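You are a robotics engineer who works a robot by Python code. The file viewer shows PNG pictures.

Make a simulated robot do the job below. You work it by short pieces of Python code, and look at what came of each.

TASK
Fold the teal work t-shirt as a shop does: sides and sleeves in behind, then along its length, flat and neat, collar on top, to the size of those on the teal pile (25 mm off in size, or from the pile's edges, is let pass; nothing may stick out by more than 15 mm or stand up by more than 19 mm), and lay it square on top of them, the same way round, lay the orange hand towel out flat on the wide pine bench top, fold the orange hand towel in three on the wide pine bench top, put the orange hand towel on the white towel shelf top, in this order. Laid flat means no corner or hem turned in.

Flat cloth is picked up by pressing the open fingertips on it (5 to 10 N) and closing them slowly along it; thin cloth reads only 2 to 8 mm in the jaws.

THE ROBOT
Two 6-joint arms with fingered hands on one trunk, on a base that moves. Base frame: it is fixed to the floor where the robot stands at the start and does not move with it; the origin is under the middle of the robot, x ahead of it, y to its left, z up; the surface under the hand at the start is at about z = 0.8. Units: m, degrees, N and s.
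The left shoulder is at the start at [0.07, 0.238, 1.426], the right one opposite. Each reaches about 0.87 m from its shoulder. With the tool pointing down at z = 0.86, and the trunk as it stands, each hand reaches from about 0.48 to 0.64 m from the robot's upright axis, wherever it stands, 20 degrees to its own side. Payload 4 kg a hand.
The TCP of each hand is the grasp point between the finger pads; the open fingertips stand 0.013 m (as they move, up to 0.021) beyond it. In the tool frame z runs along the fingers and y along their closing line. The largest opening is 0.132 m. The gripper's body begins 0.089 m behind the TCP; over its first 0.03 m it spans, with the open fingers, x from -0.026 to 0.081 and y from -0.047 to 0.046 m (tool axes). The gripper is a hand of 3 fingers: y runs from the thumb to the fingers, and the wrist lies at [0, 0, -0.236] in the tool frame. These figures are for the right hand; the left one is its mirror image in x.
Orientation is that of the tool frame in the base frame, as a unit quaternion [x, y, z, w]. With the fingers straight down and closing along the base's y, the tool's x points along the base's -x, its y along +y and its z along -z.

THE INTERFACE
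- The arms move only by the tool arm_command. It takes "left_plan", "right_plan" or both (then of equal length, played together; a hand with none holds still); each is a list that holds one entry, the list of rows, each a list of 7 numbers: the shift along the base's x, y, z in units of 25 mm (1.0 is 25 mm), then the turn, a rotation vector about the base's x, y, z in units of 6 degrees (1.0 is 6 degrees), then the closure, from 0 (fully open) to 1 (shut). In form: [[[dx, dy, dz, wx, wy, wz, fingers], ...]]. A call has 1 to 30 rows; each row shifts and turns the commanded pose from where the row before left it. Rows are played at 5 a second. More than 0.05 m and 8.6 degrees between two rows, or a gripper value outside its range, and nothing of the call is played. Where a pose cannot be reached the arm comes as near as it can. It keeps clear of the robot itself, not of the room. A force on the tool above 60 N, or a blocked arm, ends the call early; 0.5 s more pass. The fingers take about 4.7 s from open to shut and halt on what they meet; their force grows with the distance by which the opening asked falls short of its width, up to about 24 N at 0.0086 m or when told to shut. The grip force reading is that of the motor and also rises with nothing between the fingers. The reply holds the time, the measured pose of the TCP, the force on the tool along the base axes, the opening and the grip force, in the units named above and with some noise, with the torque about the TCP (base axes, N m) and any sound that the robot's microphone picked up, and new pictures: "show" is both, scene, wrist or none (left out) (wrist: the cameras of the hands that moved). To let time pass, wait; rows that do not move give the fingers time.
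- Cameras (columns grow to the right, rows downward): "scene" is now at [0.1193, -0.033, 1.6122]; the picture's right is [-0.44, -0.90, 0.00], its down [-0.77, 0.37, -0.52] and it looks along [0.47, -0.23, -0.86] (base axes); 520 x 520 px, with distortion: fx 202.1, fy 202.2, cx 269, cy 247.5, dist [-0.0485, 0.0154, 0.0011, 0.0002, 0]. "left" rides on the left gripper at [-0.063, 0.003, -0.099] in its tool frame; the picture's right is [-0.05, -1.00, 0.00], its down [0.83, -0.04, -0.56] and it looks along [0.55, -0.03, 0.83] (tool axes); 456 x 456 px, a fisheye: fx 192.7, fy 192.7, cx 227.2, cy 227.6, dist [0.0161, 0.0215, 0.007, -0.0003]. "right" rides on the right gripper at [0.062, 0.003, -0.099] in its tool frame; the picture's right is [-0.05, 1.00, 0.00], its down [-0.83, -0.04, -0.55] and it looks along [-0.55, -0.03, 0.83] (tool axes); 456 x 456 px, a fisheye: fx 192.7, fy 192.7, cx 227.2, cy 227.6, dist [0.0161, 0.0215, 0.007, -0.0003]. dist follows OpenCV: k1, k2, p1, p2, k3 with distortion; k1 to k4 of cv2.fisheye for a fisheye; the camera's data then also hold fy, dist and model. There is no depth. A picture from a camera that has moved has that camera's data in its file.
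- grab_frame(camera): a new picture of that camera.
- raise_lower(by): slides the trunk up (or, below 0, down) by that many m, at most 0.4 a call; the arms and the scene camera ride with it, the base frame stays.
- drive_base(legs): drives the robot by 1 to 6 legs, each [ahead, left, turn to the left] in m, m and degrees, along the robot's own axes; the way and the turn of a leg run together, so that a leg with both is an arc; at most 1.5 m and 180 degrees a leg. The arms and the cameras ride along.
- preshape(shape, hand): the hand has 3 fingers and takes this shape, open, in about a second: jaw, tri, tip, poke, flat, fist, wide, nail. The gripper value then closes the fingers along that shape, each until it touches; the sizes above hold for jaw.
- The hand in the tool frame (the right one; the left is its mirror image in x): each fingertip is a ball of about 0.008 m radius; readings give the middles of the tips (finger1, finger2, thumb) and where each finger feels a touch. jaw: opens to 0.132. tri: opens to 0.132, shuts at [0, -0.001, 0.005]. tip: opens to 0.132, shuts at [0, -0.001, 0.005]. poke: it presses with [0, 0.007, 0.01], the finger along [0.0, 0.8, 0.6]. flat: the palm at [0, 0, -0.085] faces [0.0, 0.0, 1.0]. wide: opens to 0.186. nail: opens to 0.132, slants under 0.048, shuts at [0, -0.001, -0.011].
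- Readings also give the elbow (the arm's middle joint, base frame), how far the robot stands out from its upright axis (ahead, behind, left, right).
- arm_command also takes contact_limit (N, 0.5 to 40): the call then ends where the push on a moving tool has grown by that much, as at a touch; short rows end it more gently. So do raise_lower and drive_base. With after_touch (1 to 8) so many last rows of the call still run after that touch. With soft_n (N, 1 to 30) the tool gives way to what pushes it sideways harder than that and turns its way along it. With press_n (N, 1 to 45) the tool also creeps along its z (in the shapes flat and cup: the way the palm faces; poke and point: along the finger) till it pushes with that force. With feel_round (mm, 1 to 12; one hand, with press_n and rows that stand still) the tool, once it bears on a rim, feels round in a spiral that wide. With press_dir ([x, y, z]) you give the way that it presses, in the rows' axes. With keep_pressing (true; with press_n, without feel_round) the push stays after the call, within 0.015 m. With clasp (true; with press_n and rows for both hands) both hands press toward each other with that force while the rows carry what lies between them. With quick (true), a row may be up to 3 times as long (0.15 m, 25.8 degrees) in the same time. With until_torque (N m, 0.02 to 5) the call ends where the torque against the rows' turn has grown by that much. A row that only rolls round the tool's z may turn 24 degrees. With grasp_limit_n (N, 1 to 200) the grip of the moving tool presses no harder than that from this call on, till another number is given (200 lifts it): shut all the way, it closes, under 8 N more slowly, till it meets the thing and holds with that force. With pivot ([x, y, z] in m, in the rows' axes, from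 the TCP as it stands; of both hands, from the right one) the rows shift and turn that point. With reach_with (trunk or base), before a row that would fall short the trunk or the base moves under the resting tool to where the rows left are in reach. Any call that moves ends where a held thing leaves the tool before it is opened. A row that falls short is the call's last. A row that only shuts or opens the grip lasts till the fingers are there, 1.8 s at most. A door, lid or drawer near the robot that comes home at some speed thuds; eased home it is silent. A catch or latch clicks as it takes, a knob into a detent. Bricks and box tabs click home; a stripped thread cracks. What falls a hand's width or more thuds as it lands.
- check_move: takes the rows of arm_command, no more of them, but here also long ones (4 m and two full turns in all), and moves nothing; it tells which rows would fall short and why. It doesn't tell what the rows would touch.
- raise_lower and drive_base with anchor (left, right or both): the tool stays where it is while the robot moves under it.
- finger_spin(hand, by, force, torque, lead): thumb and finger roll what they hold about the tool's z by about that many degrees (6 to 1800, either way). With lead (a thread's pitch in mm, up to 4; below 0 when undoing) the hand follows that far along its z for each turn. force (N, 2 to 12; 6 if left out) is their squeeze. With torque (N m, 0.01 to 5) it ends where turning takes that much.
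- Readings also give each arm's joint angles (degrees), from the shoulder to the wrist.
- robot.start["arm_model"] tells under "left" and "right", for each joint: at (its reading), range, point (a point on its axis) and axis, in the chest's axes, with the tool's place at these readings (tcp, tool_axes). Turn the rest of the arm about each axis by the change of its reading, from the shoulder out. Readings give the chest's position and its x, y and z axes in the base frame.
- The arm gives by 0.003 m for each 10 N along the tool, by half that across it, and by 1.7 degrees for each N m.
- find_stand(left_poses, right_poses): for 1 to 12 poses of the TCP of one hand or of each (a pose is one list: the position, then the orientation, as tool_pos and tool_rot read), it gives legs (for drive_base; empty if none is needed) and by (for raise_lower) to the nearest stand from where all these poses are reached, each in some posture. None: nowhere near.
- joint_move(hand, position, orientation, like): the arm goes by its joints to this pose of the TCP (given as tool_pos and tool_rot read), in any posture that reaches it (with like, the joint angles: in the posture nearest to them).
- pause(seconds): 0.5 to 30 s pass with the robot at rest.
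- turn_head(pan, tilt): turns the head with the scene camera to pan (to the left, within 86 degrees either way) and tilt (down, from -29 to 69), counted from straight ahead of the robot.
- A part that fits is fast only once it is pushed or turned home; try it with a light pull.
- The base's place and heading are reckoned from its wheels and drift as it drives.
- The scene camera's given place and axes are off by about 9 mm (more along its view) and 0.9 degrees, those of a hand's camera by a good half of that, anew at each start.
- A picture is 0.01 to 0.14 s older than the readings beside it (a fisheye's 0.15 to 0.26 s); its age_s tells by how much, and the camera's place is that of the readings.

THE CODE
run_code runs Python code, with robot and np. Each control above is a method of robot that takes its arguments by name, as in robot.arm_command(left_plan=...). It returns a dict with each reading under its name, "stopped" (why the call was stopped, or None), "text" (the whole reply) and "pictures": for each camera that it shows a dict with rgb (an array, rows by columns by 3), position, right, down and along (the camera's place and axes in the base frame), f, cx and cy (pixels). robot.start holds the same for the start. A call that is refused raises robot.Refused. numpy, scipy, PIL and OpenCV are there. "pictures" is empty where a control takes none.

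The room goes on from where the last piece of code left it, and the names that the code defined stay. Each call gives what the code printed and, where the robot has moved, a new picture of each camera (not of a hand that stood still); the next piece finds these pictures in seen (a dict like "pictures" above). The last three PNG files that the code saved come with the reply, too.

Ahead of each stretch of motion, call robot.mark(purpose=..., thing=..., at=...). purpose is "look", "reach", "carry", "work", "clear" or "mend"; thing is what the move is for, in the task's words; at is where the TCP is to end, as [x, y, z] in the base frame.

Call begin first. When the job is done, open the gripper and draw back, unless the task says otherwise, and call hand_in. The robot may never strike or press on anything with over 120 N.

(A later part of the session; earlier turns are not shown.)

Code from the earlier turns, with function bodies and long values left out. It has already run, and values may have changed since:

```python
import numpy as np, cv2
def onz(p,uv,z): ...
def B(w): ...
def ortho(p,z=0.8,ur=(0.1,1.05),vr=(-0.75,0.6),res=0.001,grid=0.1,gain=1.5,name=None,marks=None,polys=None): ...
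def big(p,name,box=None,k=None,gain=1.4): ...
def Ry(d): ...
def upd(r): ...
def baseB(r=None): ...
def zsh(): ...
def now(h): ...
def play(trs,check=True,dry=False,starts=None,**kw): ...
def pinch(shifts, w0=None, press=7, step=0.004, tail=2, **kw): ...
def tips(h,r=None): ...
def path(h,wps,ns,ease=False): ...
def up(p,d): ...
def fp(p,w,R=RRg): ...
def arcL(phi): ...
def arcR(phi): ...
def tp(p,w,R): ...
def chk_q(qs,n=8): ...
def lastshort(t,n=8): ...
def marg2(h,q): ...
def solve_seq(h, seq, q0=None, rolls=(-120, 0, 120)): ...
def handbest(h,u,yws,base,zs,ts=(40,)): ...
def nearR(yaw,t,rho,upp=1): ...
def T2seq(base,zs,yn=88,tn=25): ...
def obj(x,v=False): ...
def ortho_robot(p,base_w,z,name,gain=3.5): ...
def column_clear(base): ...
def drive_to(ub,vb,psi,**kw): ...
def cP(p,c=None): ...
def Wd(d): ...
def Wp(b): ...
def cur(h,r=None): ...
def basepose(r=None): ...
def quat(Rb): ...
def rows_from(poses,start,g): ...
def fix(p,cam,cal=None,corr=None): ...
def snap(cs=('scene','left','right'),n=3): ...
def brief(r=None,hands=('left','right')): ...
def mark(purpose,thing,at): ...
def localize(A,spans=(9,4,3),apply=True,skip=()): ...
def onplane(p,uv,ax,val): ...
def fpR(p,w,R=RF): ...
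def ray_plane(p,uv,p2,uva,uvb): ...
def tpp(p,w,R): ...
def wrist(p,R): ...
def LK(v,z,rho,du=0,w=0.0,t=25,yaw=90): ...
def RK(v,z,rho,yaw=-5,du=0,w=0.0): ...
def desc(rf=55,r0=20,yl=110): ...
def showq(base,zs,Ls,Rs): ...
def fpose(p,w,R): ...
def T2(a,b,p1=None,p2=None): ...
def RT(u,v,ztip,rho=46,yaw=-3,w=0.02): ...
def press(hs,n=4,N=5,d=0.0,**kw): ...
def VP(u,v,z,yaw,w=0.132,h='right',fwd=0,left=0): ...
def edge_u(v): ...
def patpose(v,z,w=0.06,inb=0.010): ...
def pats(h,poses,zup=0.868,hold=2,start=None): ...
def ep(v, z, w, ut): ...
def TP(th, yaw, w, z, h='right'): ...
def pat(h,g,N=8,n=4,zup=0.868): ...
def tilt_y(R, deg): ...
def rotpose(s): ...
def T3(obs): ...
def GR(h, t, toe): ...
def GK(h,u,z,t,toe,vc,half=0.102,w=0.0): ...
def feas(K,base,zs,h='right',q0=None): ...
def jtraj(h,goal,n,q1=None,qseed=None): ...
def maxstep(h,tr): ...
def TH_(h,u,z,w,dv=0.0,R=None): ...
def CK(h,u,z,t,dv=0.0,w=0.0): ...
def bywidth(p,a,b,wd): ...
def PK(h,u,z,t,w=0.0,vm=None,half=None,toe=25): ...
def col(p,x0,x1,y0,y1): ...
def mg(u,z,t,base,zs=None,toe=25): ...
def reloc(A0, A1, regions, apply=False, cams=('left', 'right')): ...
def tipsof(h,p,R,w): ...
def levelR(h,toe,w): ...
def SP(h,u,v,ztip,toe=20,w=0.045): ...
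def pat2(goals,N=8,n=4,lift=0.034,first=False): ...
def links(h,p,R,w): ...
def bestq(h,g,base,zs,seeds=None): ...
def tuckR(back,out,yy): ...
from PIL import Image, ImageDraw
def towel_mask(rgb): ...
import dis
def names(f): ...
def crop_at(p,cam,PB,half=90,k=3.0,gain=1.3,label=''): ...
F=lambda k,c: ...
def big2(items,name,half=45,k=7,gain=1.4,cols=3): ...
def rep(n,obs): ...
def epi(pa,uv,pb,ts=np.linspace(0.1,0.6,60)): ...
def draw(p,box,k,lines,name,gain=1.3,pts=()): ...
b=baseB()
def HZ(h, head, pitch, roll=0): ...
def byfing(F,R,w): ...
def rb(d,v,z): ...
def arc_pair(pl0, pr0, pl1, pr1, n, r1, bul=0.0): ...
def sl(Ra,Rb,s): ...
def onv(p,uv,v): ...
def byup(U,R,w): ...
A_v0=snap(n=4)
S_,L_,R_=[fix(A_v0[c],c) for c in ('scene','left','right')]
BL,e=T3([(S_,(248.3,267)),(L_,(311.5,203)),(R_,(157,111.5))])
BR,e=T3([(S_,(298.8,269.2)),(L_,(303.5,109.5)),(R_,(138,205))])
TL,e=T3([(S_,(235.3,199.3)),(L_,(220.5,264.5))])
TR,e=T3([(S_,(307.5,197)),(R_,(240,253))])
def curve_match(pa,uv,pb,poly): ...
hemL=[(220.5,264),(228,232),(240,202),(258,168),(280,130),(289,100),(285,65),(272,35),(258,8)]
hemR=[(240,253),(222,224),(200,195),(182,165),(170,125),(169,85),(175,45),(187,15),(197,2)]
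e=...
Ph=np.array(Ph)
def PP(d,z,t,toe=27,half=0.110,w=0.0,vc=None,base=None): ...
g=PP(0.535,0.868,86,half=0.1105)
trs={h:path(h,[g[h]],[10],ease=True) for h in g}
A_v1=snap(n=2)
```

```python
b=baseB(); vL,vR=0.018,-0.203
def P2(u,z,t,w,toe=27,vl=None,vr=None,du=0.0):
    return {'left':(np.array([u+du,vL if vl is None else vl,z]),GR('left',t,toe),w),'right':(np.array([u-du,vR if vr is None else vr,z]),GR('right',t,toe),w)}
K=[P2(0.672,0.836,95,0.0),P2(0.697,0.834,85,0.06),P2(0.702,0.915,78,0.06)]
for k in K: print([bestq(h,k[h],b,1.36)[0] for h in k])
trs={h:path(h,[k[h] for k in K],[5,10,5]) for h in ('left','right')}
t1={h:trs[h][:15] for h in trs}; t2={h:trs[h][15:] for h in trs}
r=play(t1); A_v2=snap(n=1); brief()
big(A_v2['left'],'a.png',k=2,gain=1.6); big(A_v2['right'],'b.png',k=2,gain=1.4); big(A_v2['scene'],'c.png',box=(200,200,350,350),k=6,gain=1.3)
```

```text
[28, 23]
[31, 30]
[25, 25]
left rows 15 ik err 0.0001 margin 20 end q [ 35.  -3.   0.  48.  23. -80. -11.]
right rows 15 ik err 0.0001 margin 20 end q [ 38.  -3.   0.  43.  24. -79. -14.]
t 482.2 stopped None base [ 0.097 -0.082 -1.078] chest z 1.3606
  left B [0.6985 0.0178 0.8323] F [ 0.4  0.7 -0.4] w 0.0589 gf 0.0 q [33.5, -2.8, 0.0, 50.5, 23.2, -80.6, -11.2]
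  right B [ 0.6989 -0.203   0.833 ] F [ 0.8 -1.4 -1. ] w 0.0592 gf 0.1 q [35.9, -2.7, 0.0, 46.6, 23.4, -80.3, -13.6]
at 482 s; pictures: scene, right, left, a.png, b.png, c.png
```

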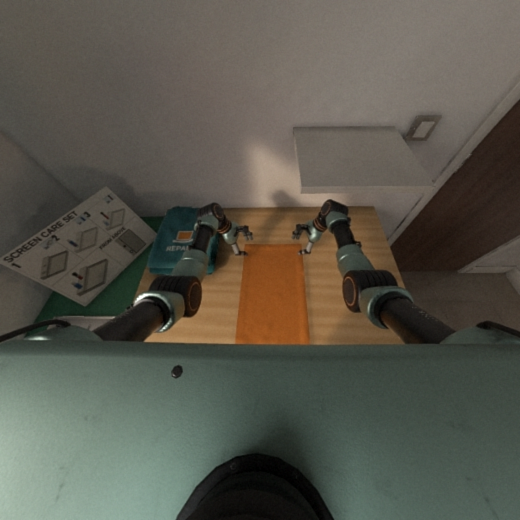

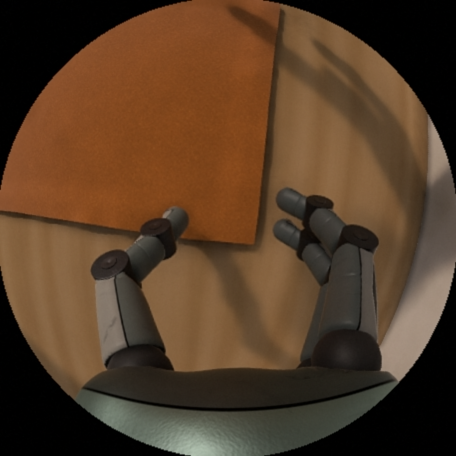

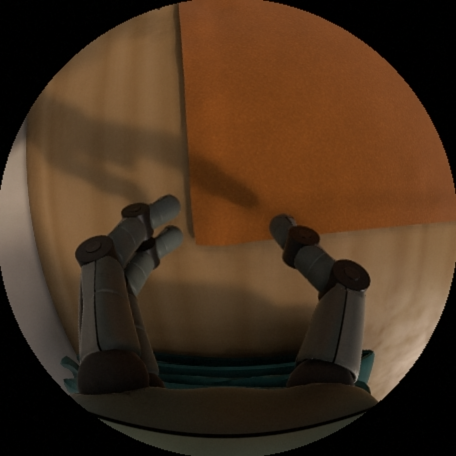

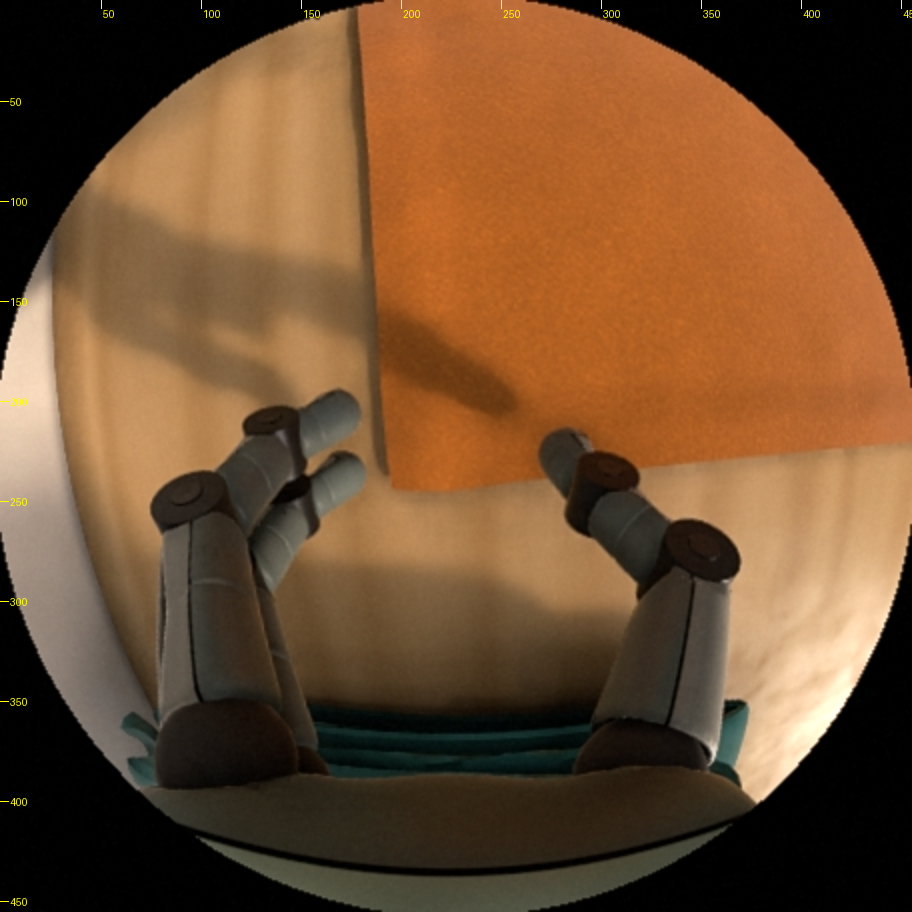

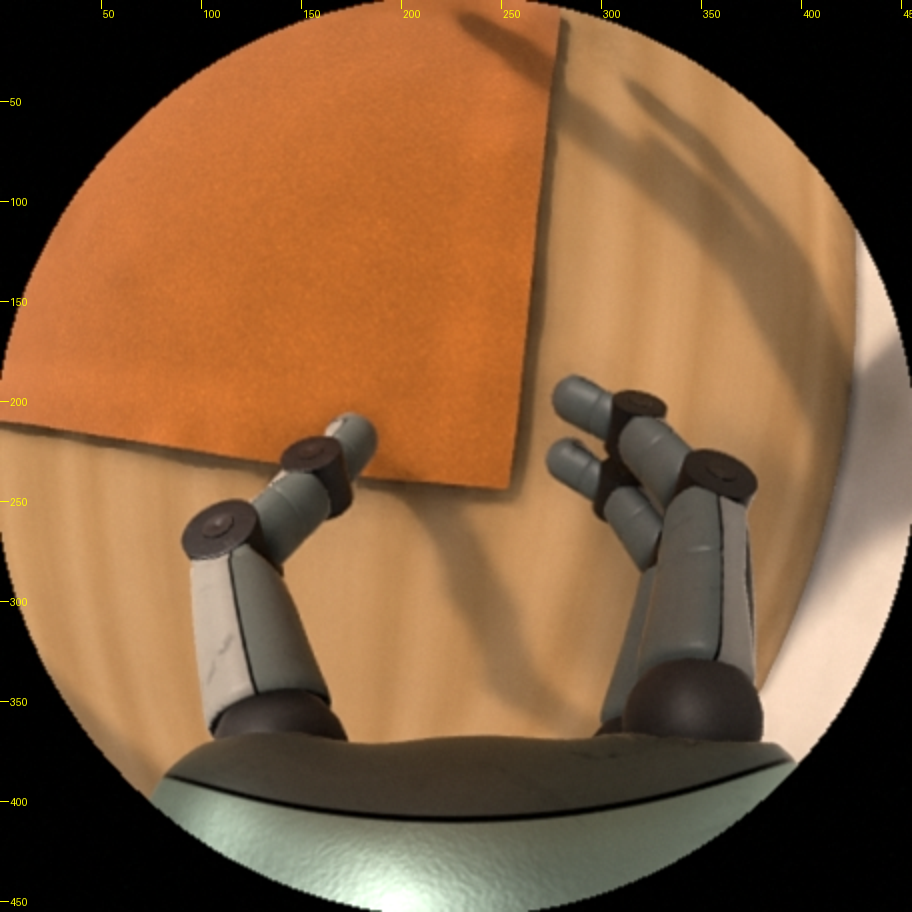

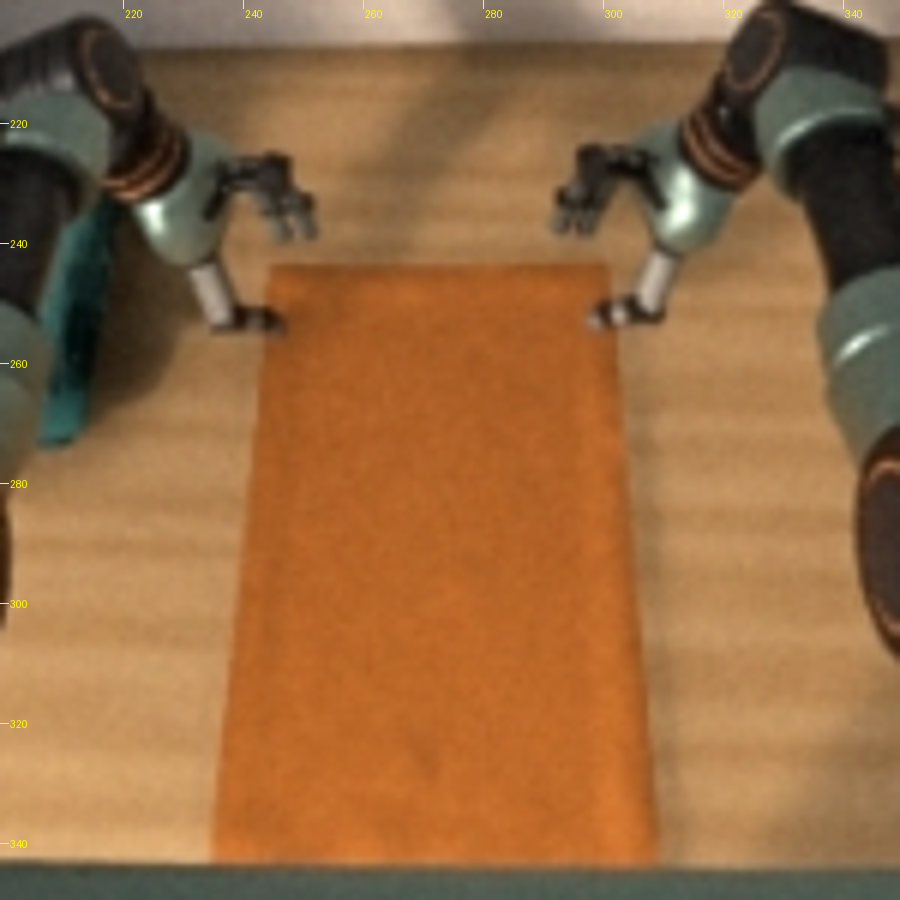

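```python
k=P2(0.672,0.892,96,0.06); print([bestq(h,k[h],b,1.36)[0] for h in k],wrist(*k['right'][:2]))
mark('clear','orange hand towel',k['left'][0])
r=play({h:path(h,[k[h]],[5],ease=True) for h in k})
r=upd(robot.pause(seconds=1.5))
A_v3=snap(n=4); brief()
S_,L_,R_=[fix(A_v3[c],c) for c in ('scene','left','right')]
ortho(L_,z=0.803,ur=(0.2,0.8),vr=(-0.3,0.1),res=0.0008,grid=0.05,gain=1.7,name='o1.png')
ortho(R_,z=0.803,ur=(0.2,0.8),vr=(-0.3,0.1),res=0.0008,grid=0.05,gain=1.5,name='o2.png')
Image.fromarray(np.hstack([np.array(Image.open('o1.png').convert('RGB')),np.array(Image.open('o2.png').convert('RGB'))])).save('c.png')
big(A_v3['left'],'a.png',k=2,gain=1.6); big(A_v3['right'],'b.png',k=2,gain=1.4)
Image.open('c.png').save('d.png')
```

```text
[17, 18] [ 0.7025 -0.3037  1.1033]
left rows 5 ik err 0.0002 margin 17 end q [ 37.  -3.   0.  55.  24. -98.  -3.]
right rows 5 ik err 0.0002 margin 18 end q [ 39.  -3.   0.  51.  23. -97.  -6.]
t 485.2 stopped None base [ 0.097 -0.082 -1.078] chest z 1.3605
  left B [0.6724 0.0176 0.8925] F [ 1.1  0.8 -0.3] w 0.0592 gf 0.1 q [35.9, -3.1, 0.0, 57.3, 23.2, -99.3, -2.7]
  right B [ 0.672  -0.2038  0.8921] F [ 0.8 -1.6 -1.1] w 0.0595 gf 0.0 q [37.3, -2.7, 0.0, 54.7, 23.5, -98.9, -4.8]
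at 485 s; pictures: scene, right, left, a.png, b.png, d.png
```

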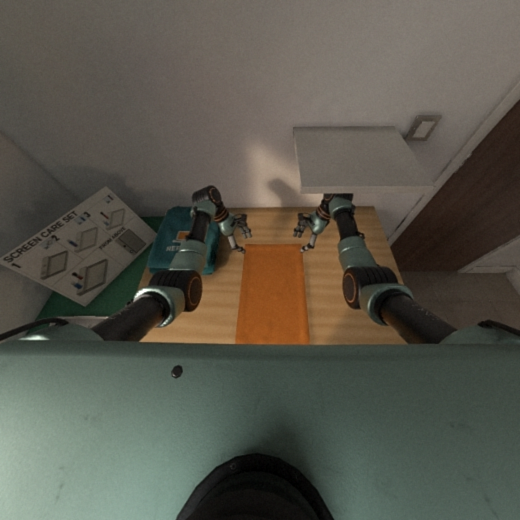

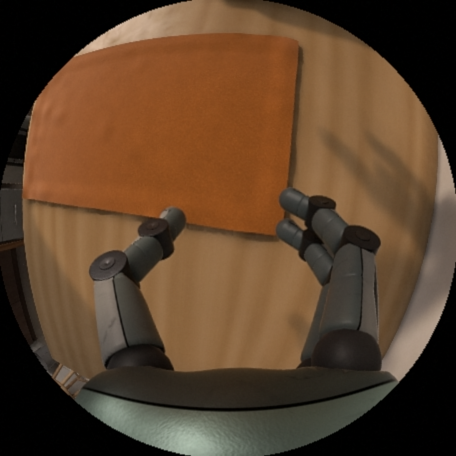

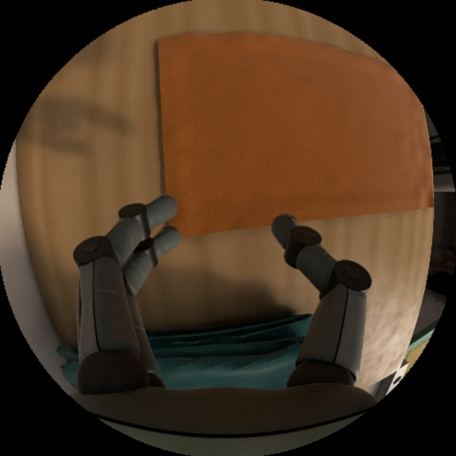

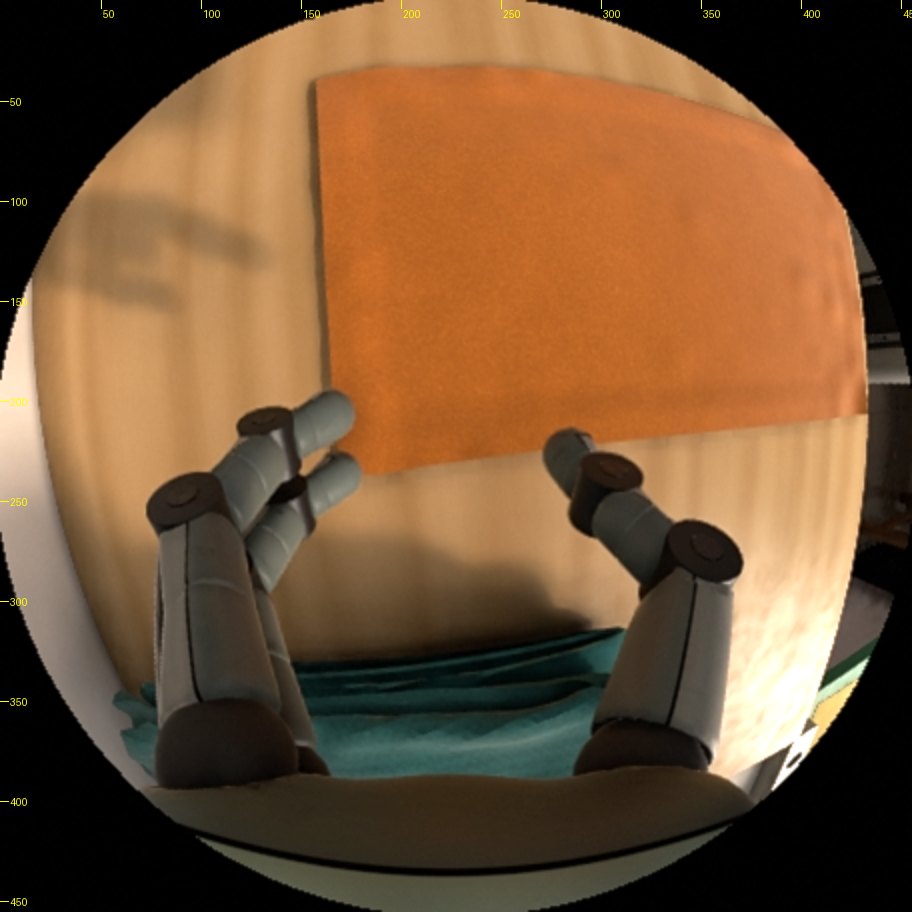

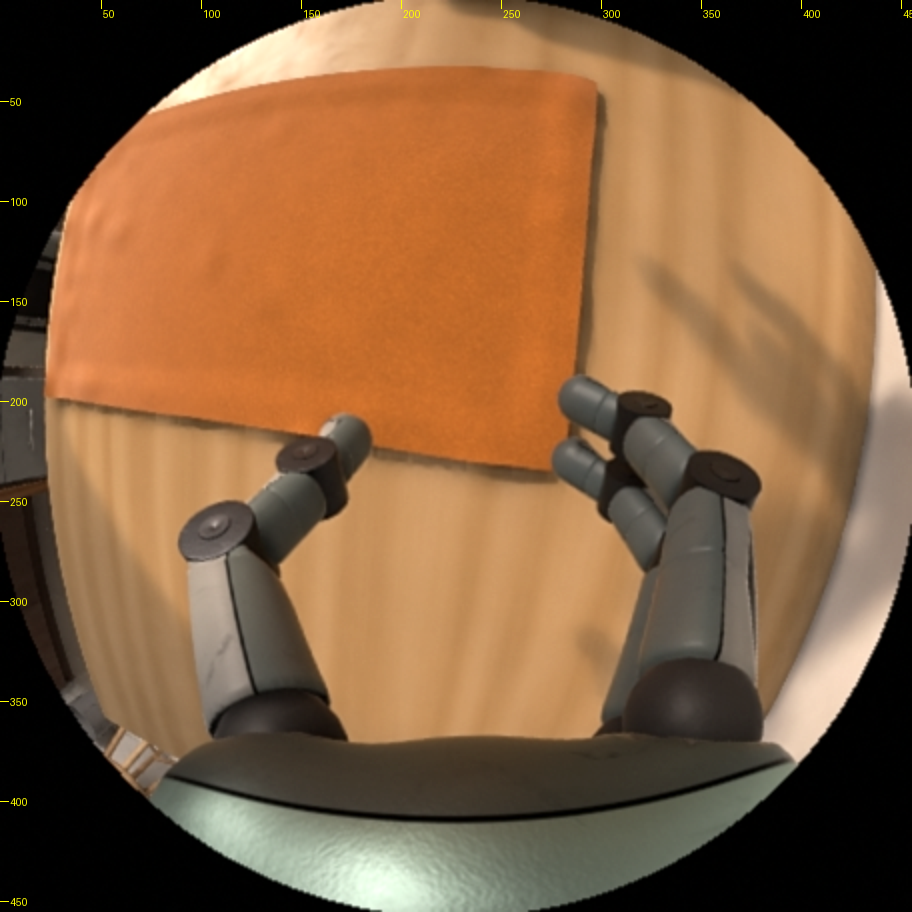

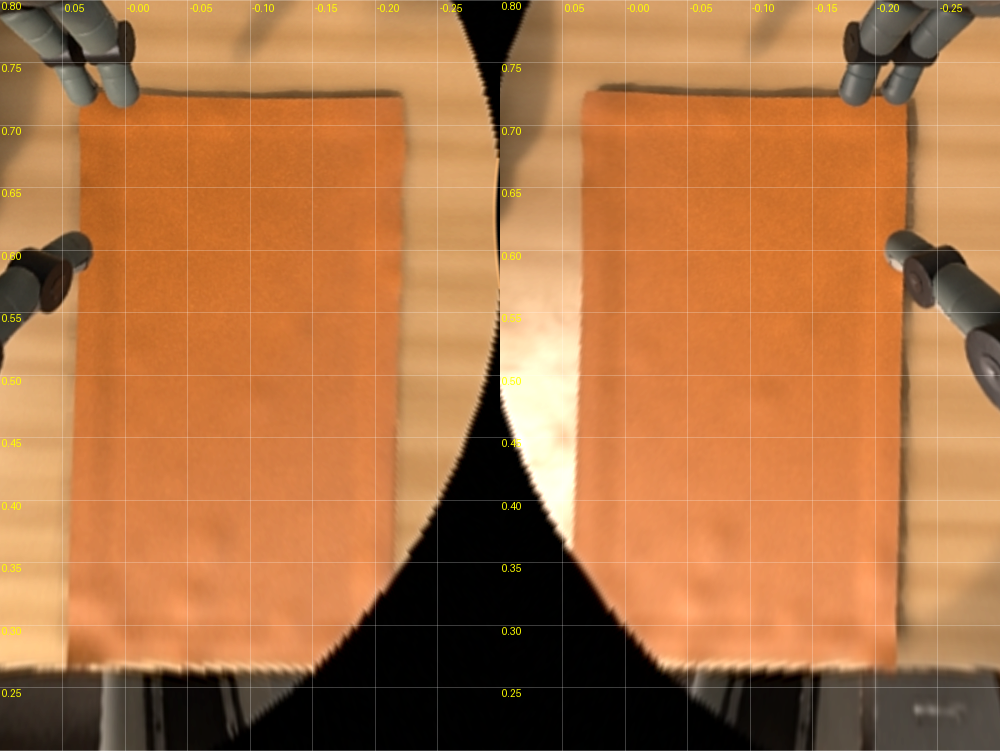

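```python
L2_,R2_=fix(A_v2['left'],'left'),fix(A_v2['right'],'right')
print('FL',T3([(L2_,(195,243.5)),(R_,(297,39))]),np.round(B(onz(L2_,(195,243.5),0.805)),4))
print('FR',T3([(R2_,(254,243.5)),(L_,(157,38.5))]),np.round(B(onz(R2_,(254,243.5),0.805)),4))
print('NL',np.round(B(onz(L_,(432.5,206.5),0.804)),4),'NR',np.round(B(onz(R_,(22.5,197),0.804)),4))
for toe in (27,35):
  for z,t in ((0.828,65),(0.83,55),(0.86,65),(0.89,75)):
    print(toe,z,t,[(d,bestq('right',PP(d,z,t,toe)['right'],b,1.36)) for d in (0.30,0.36)])
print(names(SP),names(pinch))
g=SP('right',0.7,-0.2,0.808); print(g[0],np.round(g[1],2),np.round(tipsof('right',*g),4))
```

```text
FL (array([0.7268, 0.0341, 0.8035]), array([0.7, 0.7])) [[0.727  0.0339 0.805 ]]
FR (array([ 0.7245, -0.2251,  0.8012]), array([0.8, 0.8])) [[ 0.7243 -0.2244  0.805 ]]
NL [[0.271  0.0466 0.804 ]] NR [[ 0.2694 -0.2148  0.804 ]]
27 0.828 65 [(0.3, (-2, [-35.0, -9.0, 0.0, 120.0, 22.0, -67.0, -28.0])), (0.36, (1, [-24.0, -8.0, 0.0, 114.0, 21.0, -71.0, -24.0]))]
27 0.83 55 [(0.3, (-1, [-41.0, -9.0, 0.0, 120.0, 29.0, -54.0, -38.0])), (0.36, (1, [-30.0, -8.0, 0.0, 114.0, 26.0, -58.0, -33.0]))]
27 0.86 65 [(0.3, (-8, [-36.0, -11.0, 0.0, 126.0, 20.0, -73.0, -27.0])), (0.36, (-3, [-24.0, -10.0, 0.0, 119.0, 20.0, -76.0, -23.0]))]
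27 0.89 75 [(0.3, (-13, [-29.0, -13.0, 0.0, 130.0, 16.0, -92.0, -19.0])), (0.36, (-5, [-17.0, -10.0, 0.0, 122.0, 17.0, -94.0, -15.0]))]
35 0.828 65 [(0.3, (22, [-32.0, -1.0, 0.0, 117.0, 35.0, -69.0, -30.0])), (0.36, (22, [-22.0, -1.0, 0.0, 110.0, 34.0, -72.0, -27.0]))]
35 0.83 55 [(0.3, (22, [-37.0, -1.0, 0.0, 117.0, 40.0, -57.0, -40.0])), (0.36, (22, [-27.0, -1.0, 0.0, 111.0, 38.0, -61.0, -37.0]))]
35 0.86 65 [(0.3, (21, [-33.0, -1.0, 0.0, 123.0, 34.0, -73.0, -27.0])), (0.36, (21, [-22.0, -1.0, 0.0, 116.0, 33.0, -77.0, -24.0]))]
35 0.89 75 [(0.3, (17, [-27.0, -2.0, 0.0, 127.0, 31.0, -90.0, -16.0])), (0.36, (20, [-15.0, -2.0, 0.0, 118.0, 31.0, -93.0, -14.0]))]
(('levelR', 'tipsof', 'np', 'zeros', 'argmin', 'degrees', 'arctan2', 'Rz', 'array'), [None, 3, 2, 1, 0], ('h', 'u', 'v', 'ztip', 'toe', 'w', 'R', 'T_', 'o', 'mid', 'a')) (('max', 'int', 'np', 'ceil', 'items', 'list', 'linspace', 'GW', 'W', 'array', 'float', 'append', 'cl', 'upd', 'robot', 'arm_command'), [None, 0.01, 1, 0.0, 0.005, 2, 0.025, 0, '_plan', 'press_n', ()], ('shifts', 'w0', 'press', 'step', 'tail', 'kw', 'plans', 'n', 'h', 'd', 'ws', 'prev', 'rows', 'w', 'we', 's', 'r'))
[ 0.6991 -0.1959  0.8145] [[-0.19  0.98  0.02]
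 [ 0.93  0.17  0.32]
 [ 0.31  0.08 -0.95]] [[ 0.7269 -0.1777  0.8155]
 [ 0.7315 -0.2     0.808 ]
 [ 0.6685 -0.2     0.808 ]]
at 485 s; pictures: none, as the robot has not moved
```

```python
import io,contextlib
s=io.StringIO()
with contextlib.redirect_stdout(s): dis.dis(pinch)
import re
print(' '.join(re.findall(r'\(([^()]*)\)\s*$',s.getvalue(),flags=re.M)))
def SPt(h,uth,v,toe=25,w=0.036,dz=0.003,zth=0.812):
    p,R,_=SP(h,0.7,v,0.808,toe,w)
    R=Ry(np.degrees(dz/(w+0.017)))@R
    T_=tipsof(h,p,R,w); return (p+np.array([uth,v,zth])-T_[2],R,w)
gp={'left':SPt('left',0.688,0.014),'right':SPt('right',0.6855,-0.2045)}
for h in gp: print(h,np.round(gp[h][0],4),np.round(tipsof(h,*gp[h]),4).tolist(),bestq(h,gp[h],b,1.36))
```

```text
plans w0 to L1 max + NULL <code object <genexpr> at 0x7f1ec1b45e30, file "<string>", line 5> shifts w0 int + NULL np ceil + NULL|self w0 0.01 - step / n shifts items + NULL|self to L5 h, d list + NULL np linspace + NULL|self GW h 0.01 n 1 + 1 None 0.0 1 tail + * + ws GW h prev rows ws to L4 w max + NULL w 0.005 we W + NULL np array + NULL|self d float prev, we - * 2 / 0.025 / s, we prev rows append + NULL|self float + NULL s 0 float + NULL s 1 float + NULL s 2 0 0 0 cl + NULL w to L3 rows plans, h '_plan' + to L2 upd + NULL robot arm_command plans 'press_n' press kw r shifts to L7 h 0.0 GW h to L6 r .0 to L3 h GW h to L2 None INTRINSIC_STOPITERATION_ERROR
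left [0.7144 0.0105 0.8173] [[0.7373, -0.0075, 0.8184], [0.7421, 0.014, 0.8089], [0.688, 0.014, 0.812]] (-13, [54.0, -4.0, 0.0, 11.0, 23.0, -66.0, -18.0])
right [ 0.7119 -0.201   0.8173] [[0.7348, -0.183, 0.8184], [0.7396, -0.2045, 0.8089], [0.6855, -0.2045, 0.812]] (-17, [57.0, -3.0, 0.0, 6.0, 24.0, -65.0, -21.0])
at 485 s; pictures: none, as the robot has not moved
```

```python
for zs in (1.32,1.31,1.30):
    print(zs,[bestq(h,gp[h],b,zs) for h in gp])
    for d,z,t,toe in ((0.50,0.90,80,28),(0.42,0.885,72,31),(0.375,0.83,65,32),(0.32,0.85,62,34),(0.31,0.90,65,35)):
        print('   ',d,z,t,toe,bestq('left',PP(d,z,t,toe)['left'],b,zs),bestq('right',PP(d,z,t,toe)['right'],b,zs)[0])
```

```text
1.32 [(22, [45.0, -4.0, 0.0, 36.0, 21.0, -81.0, -11.0]), (18, [47.0, -3.0, 0.0, 32.0, 22.0, -81.0, -14.0])]
    0.5 0.9 80 28 (11, [12.0, -3.0, 0.0, 101.0, 24.0, -104.0, -3.0]) 7
    0.42 0.885 72 31 (20, [-7.0, -2.0, 0.0, 118.0, 27.0, -95.0, -9.0]) 9
    0.375 0.83 65 32 (21, [-22.0, -1.0, 0.0, 119.0, 29.0, -77.0, -19.0]) 13
    0.32 0.85 62 34 (16, [-34.0, 0.0, 0.0, 128.0, 33.0, -73.0, -22.0]) 17
    0.31 0.9 65 35 (7, [-33.0, 2.0, 0.0, 137.0, 34.0, -83.0, -15.0]) 8
1.31 [(26, [44.0, -4.0, 0.0, 40.0, 21.0, -84.0, -10.0]), (22, [46.0, -3.0, 0.0, 36.0, 21.0, -83.0, -13.0])]
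    0.5 0.9 80 28 (10, [13.0, -3.0, 0.0, 102.0, 24.0, -105.0, -2.0]) 7
    0.42 0.885 72 31 (18, [-7.0, -2.0, 0.0, 120.0, 27.0, -97.0, -8.0]) 8
    0.375 0.83 65 32 (21, [-22.0, -1.0, 0.0, 120.0, 29.0, -79.0, -18.0]) 12
    0.32 0.85 62 34 (14, [-34.0, 0.0, 0.0, 130.0, 33.0, -74.0, -21.0]) 15
    0.31 0.9 65 35 (5, [-32.0, 2.0, 0.0, 139.0, 34.0, -85.0, -14.0]) 6
1.3 [(29, [43.0, -4.0, 0.0, 43.0, 21.0, -86.0, -10.0]), (25, [45.0, -4.0, 0.0, 39.0, 21.0, -86.0, -12.0])]
    0.5 0.9 80 28 (8, [14.0, -3.0, 0.0, 103.0, 24.0, -107.0, -1.0]) 7
    0.42 0.885 72 31 (16, [-6.0, -2.0, 0.0, 121.0, 27.0, -99.0, -7.0]) 8
    0.375 0.83 65 32 (21, [-21.0, -2.0, 0.0, 122.0, 29.0, -80.0, -17.0]) 11
    0.32 0.85 62 34 (12, [-34.0, 0.0, 0.0, 132.0, 32.0, -76.0, -20.0]) 13
    0.31 0.9 65 35 (4, [-32.0, 2.0, 0.0, 140.0, 34.0, -87.0, -12.0]) 5
at 485 s; pictures: none, as the robot has not moved
```

```python
mark('reach','orange hand towel',gp['left'][0])
r=upd(robot.raise_lower(by=-0.042)); b=baseB(); print(zsh())
trs={h:path(h,[(gp[h][0]+[0,0,0.012],gp[h][1],0.036),(gp[h][0]+[0,0,0.0005],gp[h][1],0.036)],[5,2]) for h in gp}
r=play(trs); brief()
A_w0=snap(n=1)
r=press(['left','right'],n=4,N=6,press_dir=[0,0,-1]); brief()
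for h in gp: print(np.round(tips(h),4).tolist())
A_w1=snap(n=1)
big(A_w1['left'],'a.png',box=(130,130,330,300),k=5,gain=1.8); big(A_w1['right'],'b.png',box=(130,130,330,300),k=5,gain=1.5)
```

```text
1.3183
left rows 7 ik err 0.0 margin 19 end q [ 44.  -4.   0.  37.  21. -82. -11.]
right rows 7 ik err 0.0 margin 19 end q [ 46.  -3.   0.  33.  21. -81. -14.]
t 489.0 stopped None base [ 0.097 -0.082 -1.078] chest z 1.3183
  left B [0.7146 0.0103 0.818 ] F [0.5 0.8 1.4] w 0.0368 gf 0.0 q [41.9, -4.0, 0.0, 41.8, 20.8, -84.1, -10.5]
  right B [ 0.7116 -0.2006  0.8184] F [ 1.2 -1.2  0.1] w 0.0355 gf 0.1 q [43.5, -3.6, 0.0, 39.2, 20.7, -84.3, -12.9]
t 490.3 stopped None base [ 0.097 -0.082 -1.078] chest z 1.3183
  left B [0.7151 0.0102 0.8176] F [-0.3  0.6  6.3] w 0.0362 gf 0.1 q [42.4, -4.0, 0.0, 40.7, 20.9, -83.3, -10.9]
  right B [ 0.7119 -0.2005  0.8177] F [ 1.2 -1.4  5.9] w 0.0368 gf 0.0 q [43.9, -3.6, 0.0, 38.2, 20.8, -83.5, -13.2]
[[0.7392, -0.0077, 0.8193], [0.742, 0.0142, 0.8099], [0.688, 0.0146, 0.8128]]
[[0.7349, -0.1825, 0.8191], [0.7394, -0.2049, 0.8099], [0.6862, -0.2041, 0.8127]]
at 490 s; pictures: scene, right, left, a.png, b.png
```

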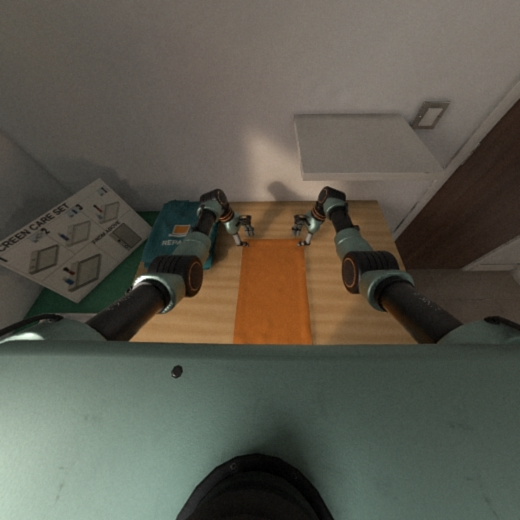

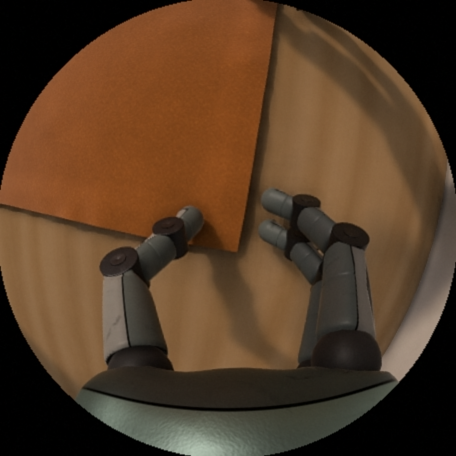

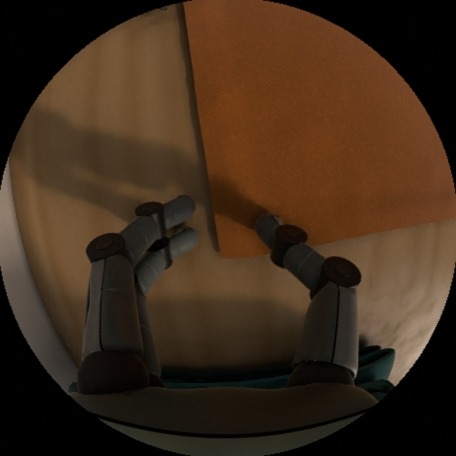

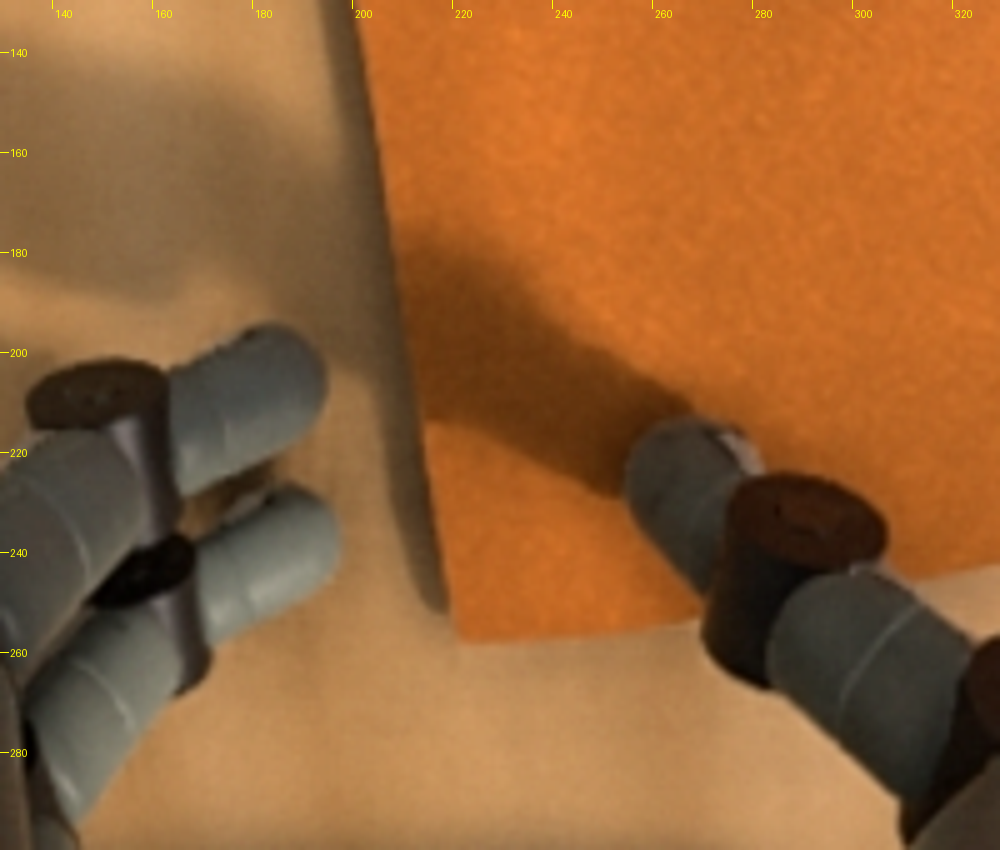

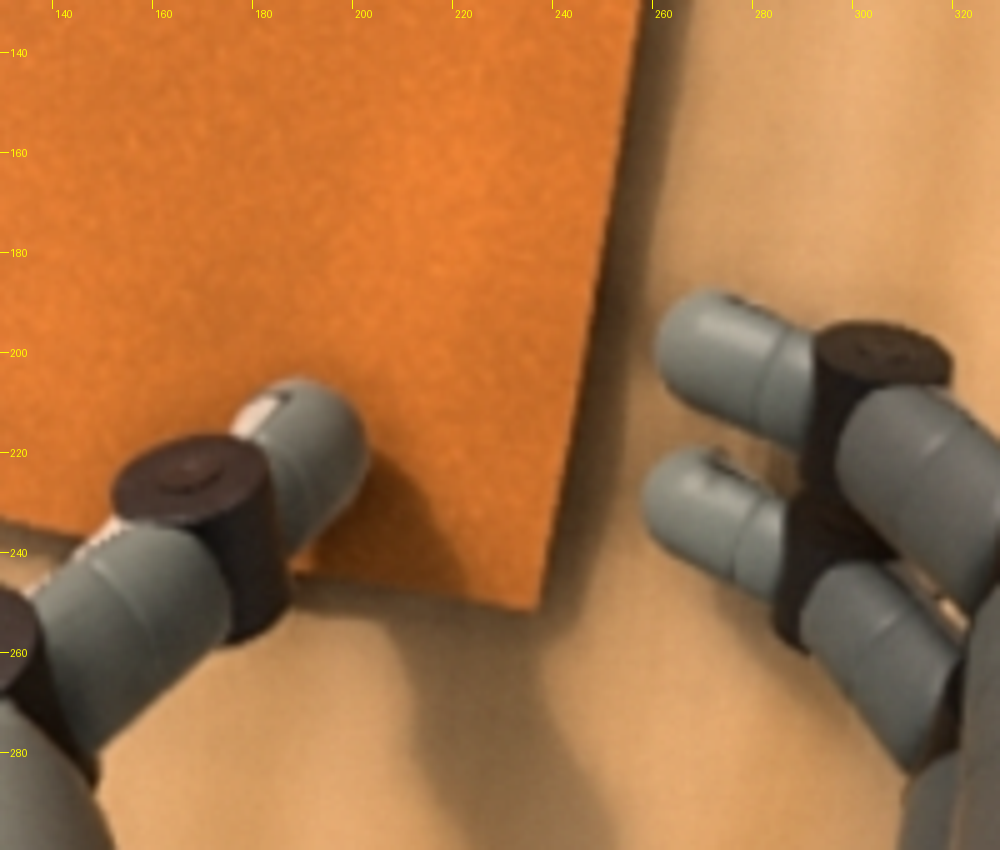

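```python
r=pinch({'left':(-1,0.15,0),'right':(-1,-0.15,0)},press=6,press_dir=[0,0,-1],grasp_limit_n=12); brief()
for h in gp: print(np.round(tips(h),4).tolist())
A_w2=snap(n=2)
big(A_w2['left'],'a.png',box=(130,100,330,300),k=5,gain=1.8); big(A_w2['right'],'b.png',box=(130,100,330,300),k=5,gain=1.5)
```

```text
t 492.8 stopped None base [ 0.097 -0.082 -1.078] chest z 1.3183
  left B [0.7011 0.0123 0.817 ] F [3.6 0.5 7.3] w 0.0093 gf 11.6 q [37.4, -4.0, 0.0, 49.3, 20.4, -86.5, -9.9]
  right B [ 0.6975 -0.2029  0.8158] F [ 3.8 -1.3  6.9] w 0.0051 gf 11.9 q [38.8, -3.5, 0.0, 46.9, 20.5, -86.8, -12.2]
[[0.7046, -0.0011, 0.8197], [0.7141, 0.0199, 0.8102], [0.694, 0.013, 0.8152]]
[[0.6998, -0.1908, 0.8172], [0.7057, -0.2112, 0.8094], [0.6944, -0.204, 0.8157]]
at 493 s; pictures: scene, right, left, a.png, b.png
```

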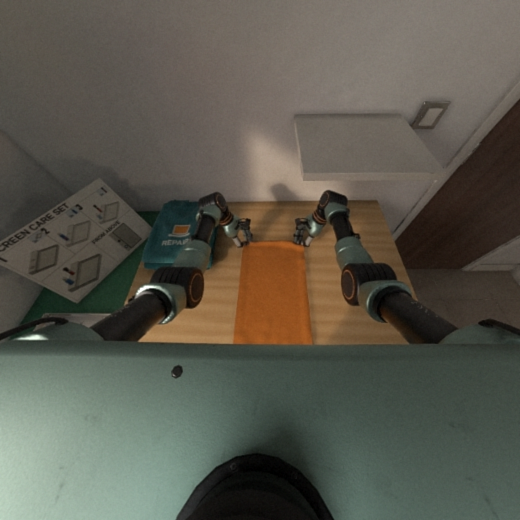

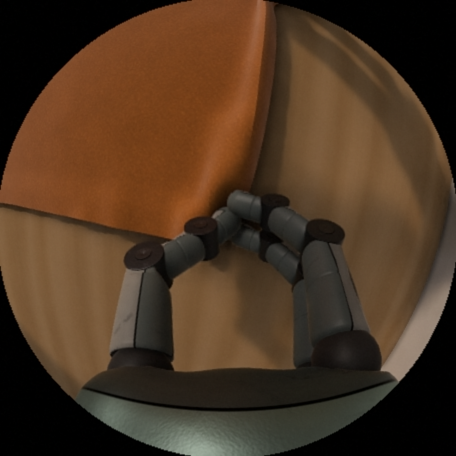

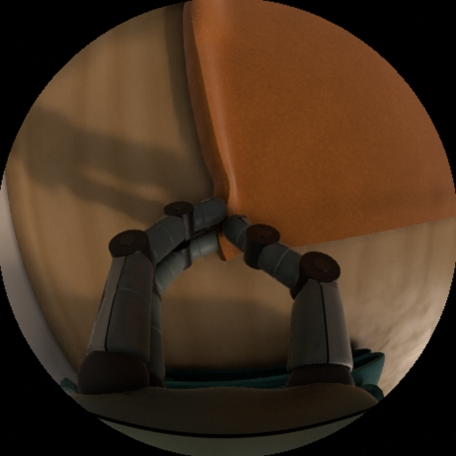

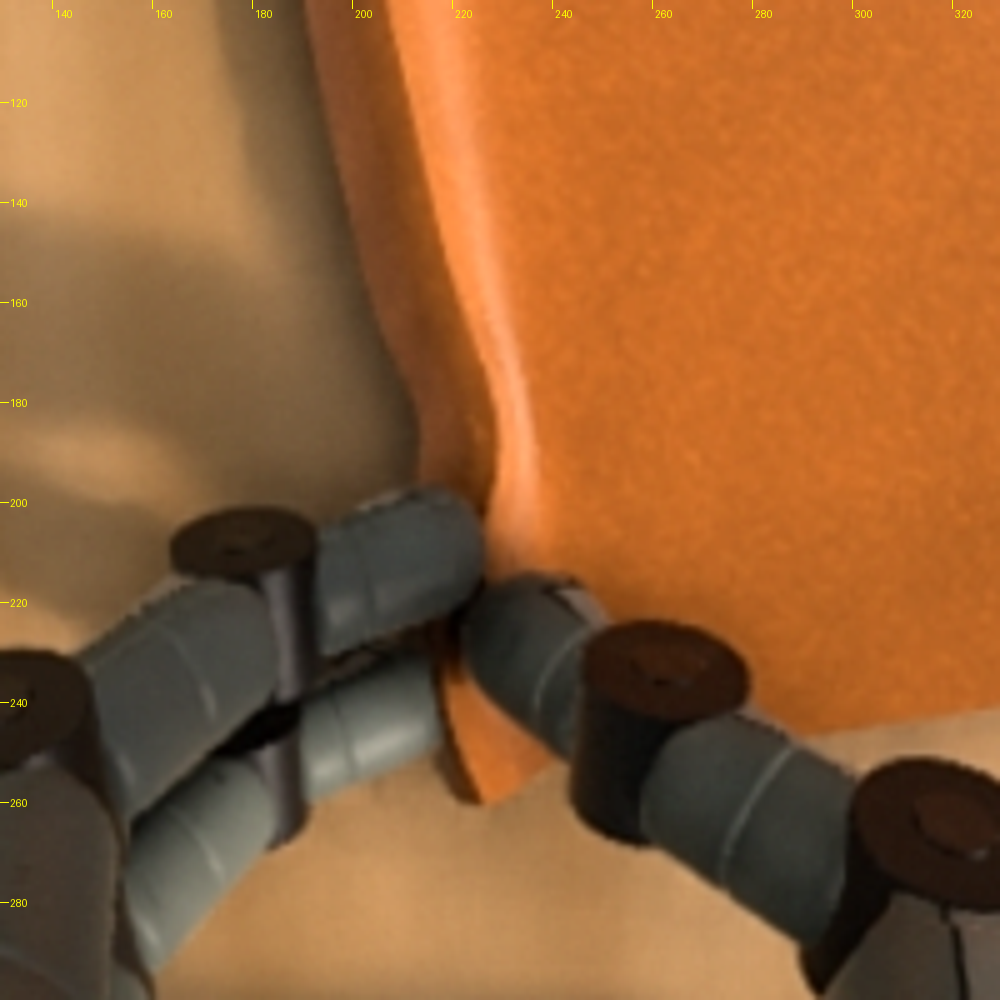

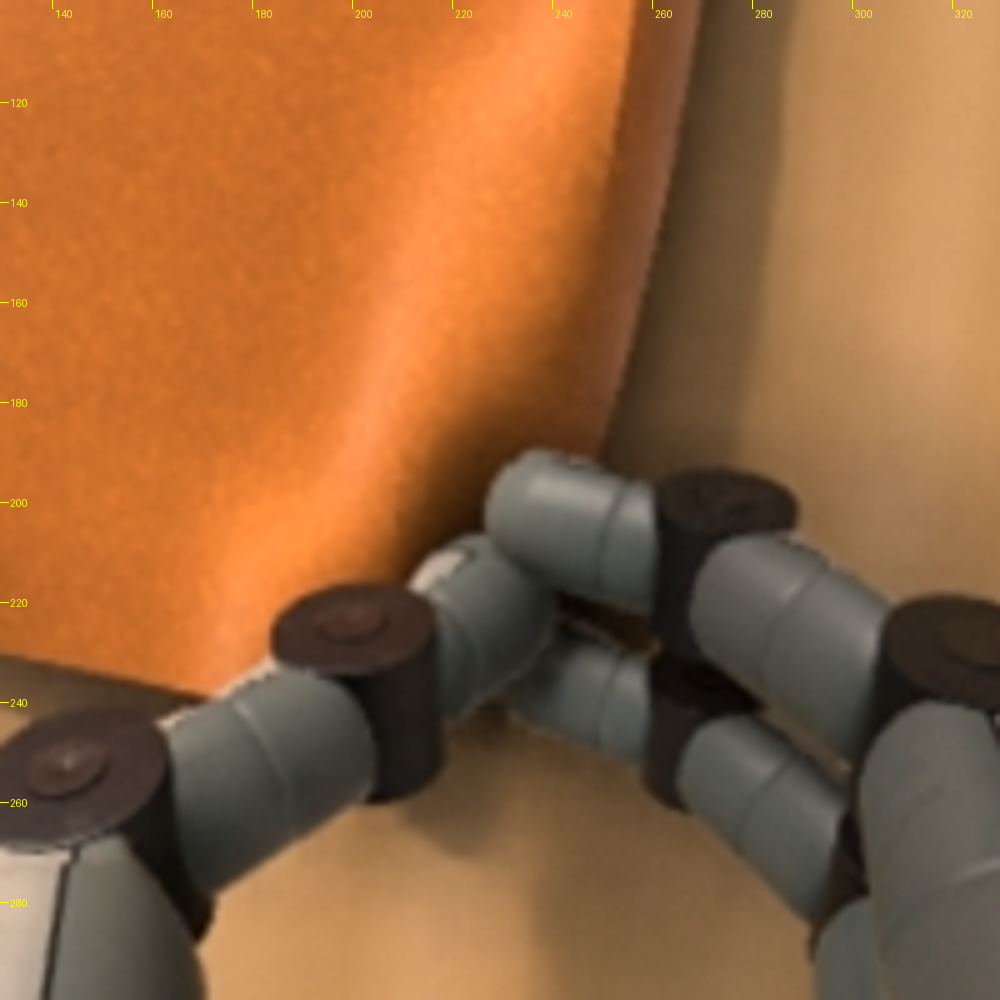

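```python
def SPz(h,uth,v,w,dz,zth=0.8125,toe=24):
    # thumb at (uth,v,zth), outer finger dz lower than the thumb
    p,R,_=SP(h,0.7,v,0.808,toe,0.036)
    for _ in range(3):
        T_=tipsof(h,p,R,w); o=int(np.argmin(T_[:2,2])); err=(T_[2,2]-T_[o,2])-dz
        R=Ry(-np.degrees(err/(w+0.017)))@R
    T_=tipsof(h,p,R,w); return (p+np.array([uth,v,zth])-T_[2],R,w)
for w in (0.036,0.02,0.008):
    g=SPz('right',0.685,-0.2035,w,0.002); print(np.round(tipsof('right',*g),4).tolist(),np.round(g[1][:,1],2))
g0=SPz('right',0.685,-0.2035,0.036,0.002,zth=0.822)
mark('mend','orange hand towel',g0[0])
p_,R_c,_=now('right')
r=play({'right':path('right',[(p_+[0.004,0,0.006],R_c,0.012),g0],[2,5])})
A_w3=snap(n=2); brief()
big(A_w3['right'],'b.png',box=(130,100,330,300),k=5,gain=1.5)
R_=fix(A_w3['right'],'right')
```

```text
[[0.7341, -0.1818, 0.8196], [0.7391, -0.2035, 0.8105], [0.685, -0.2035, 0.8125]] [0.98 0.2  0.07]
[[0.7183, -0.185, 0.8194], [0.7236, -0.2066, 0.8105], [0.685, -0.2035, 0.8125]] [0.98 0.2  0.1 ]
[[0.7063, -0.1873, 0.8192], [0.712, -0.209, 0.8105], [0.685, -0.2035, 0.8125]] [0.97 0.2  0.14]
right rows 7 ik err 0.0 margin 19 end q [ 44.  -4.   0.  40.  20. -84. -12.]
t 494.6 stopped None base [ 0.097 -0.082 -1.078] chest z 1.3183
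  left B [0.7014 0.0123 0.8171] F [3.1 0.7 8.1] w 0.008 gf 12.1 q [37.4, -4.0, 0.0, 49.5, 20.4, -86.6, -9.8]
  right B [ 0.7096 -0.2006  0.8242] F [ 0.7 -1.2 -1.1] w 0.0349 gf 0.0 q [41.4, -3.9, 0.0, 44.1, 19.8, -86.1, -12.0]
at 495 s; pictures: scene, right, b.png
```

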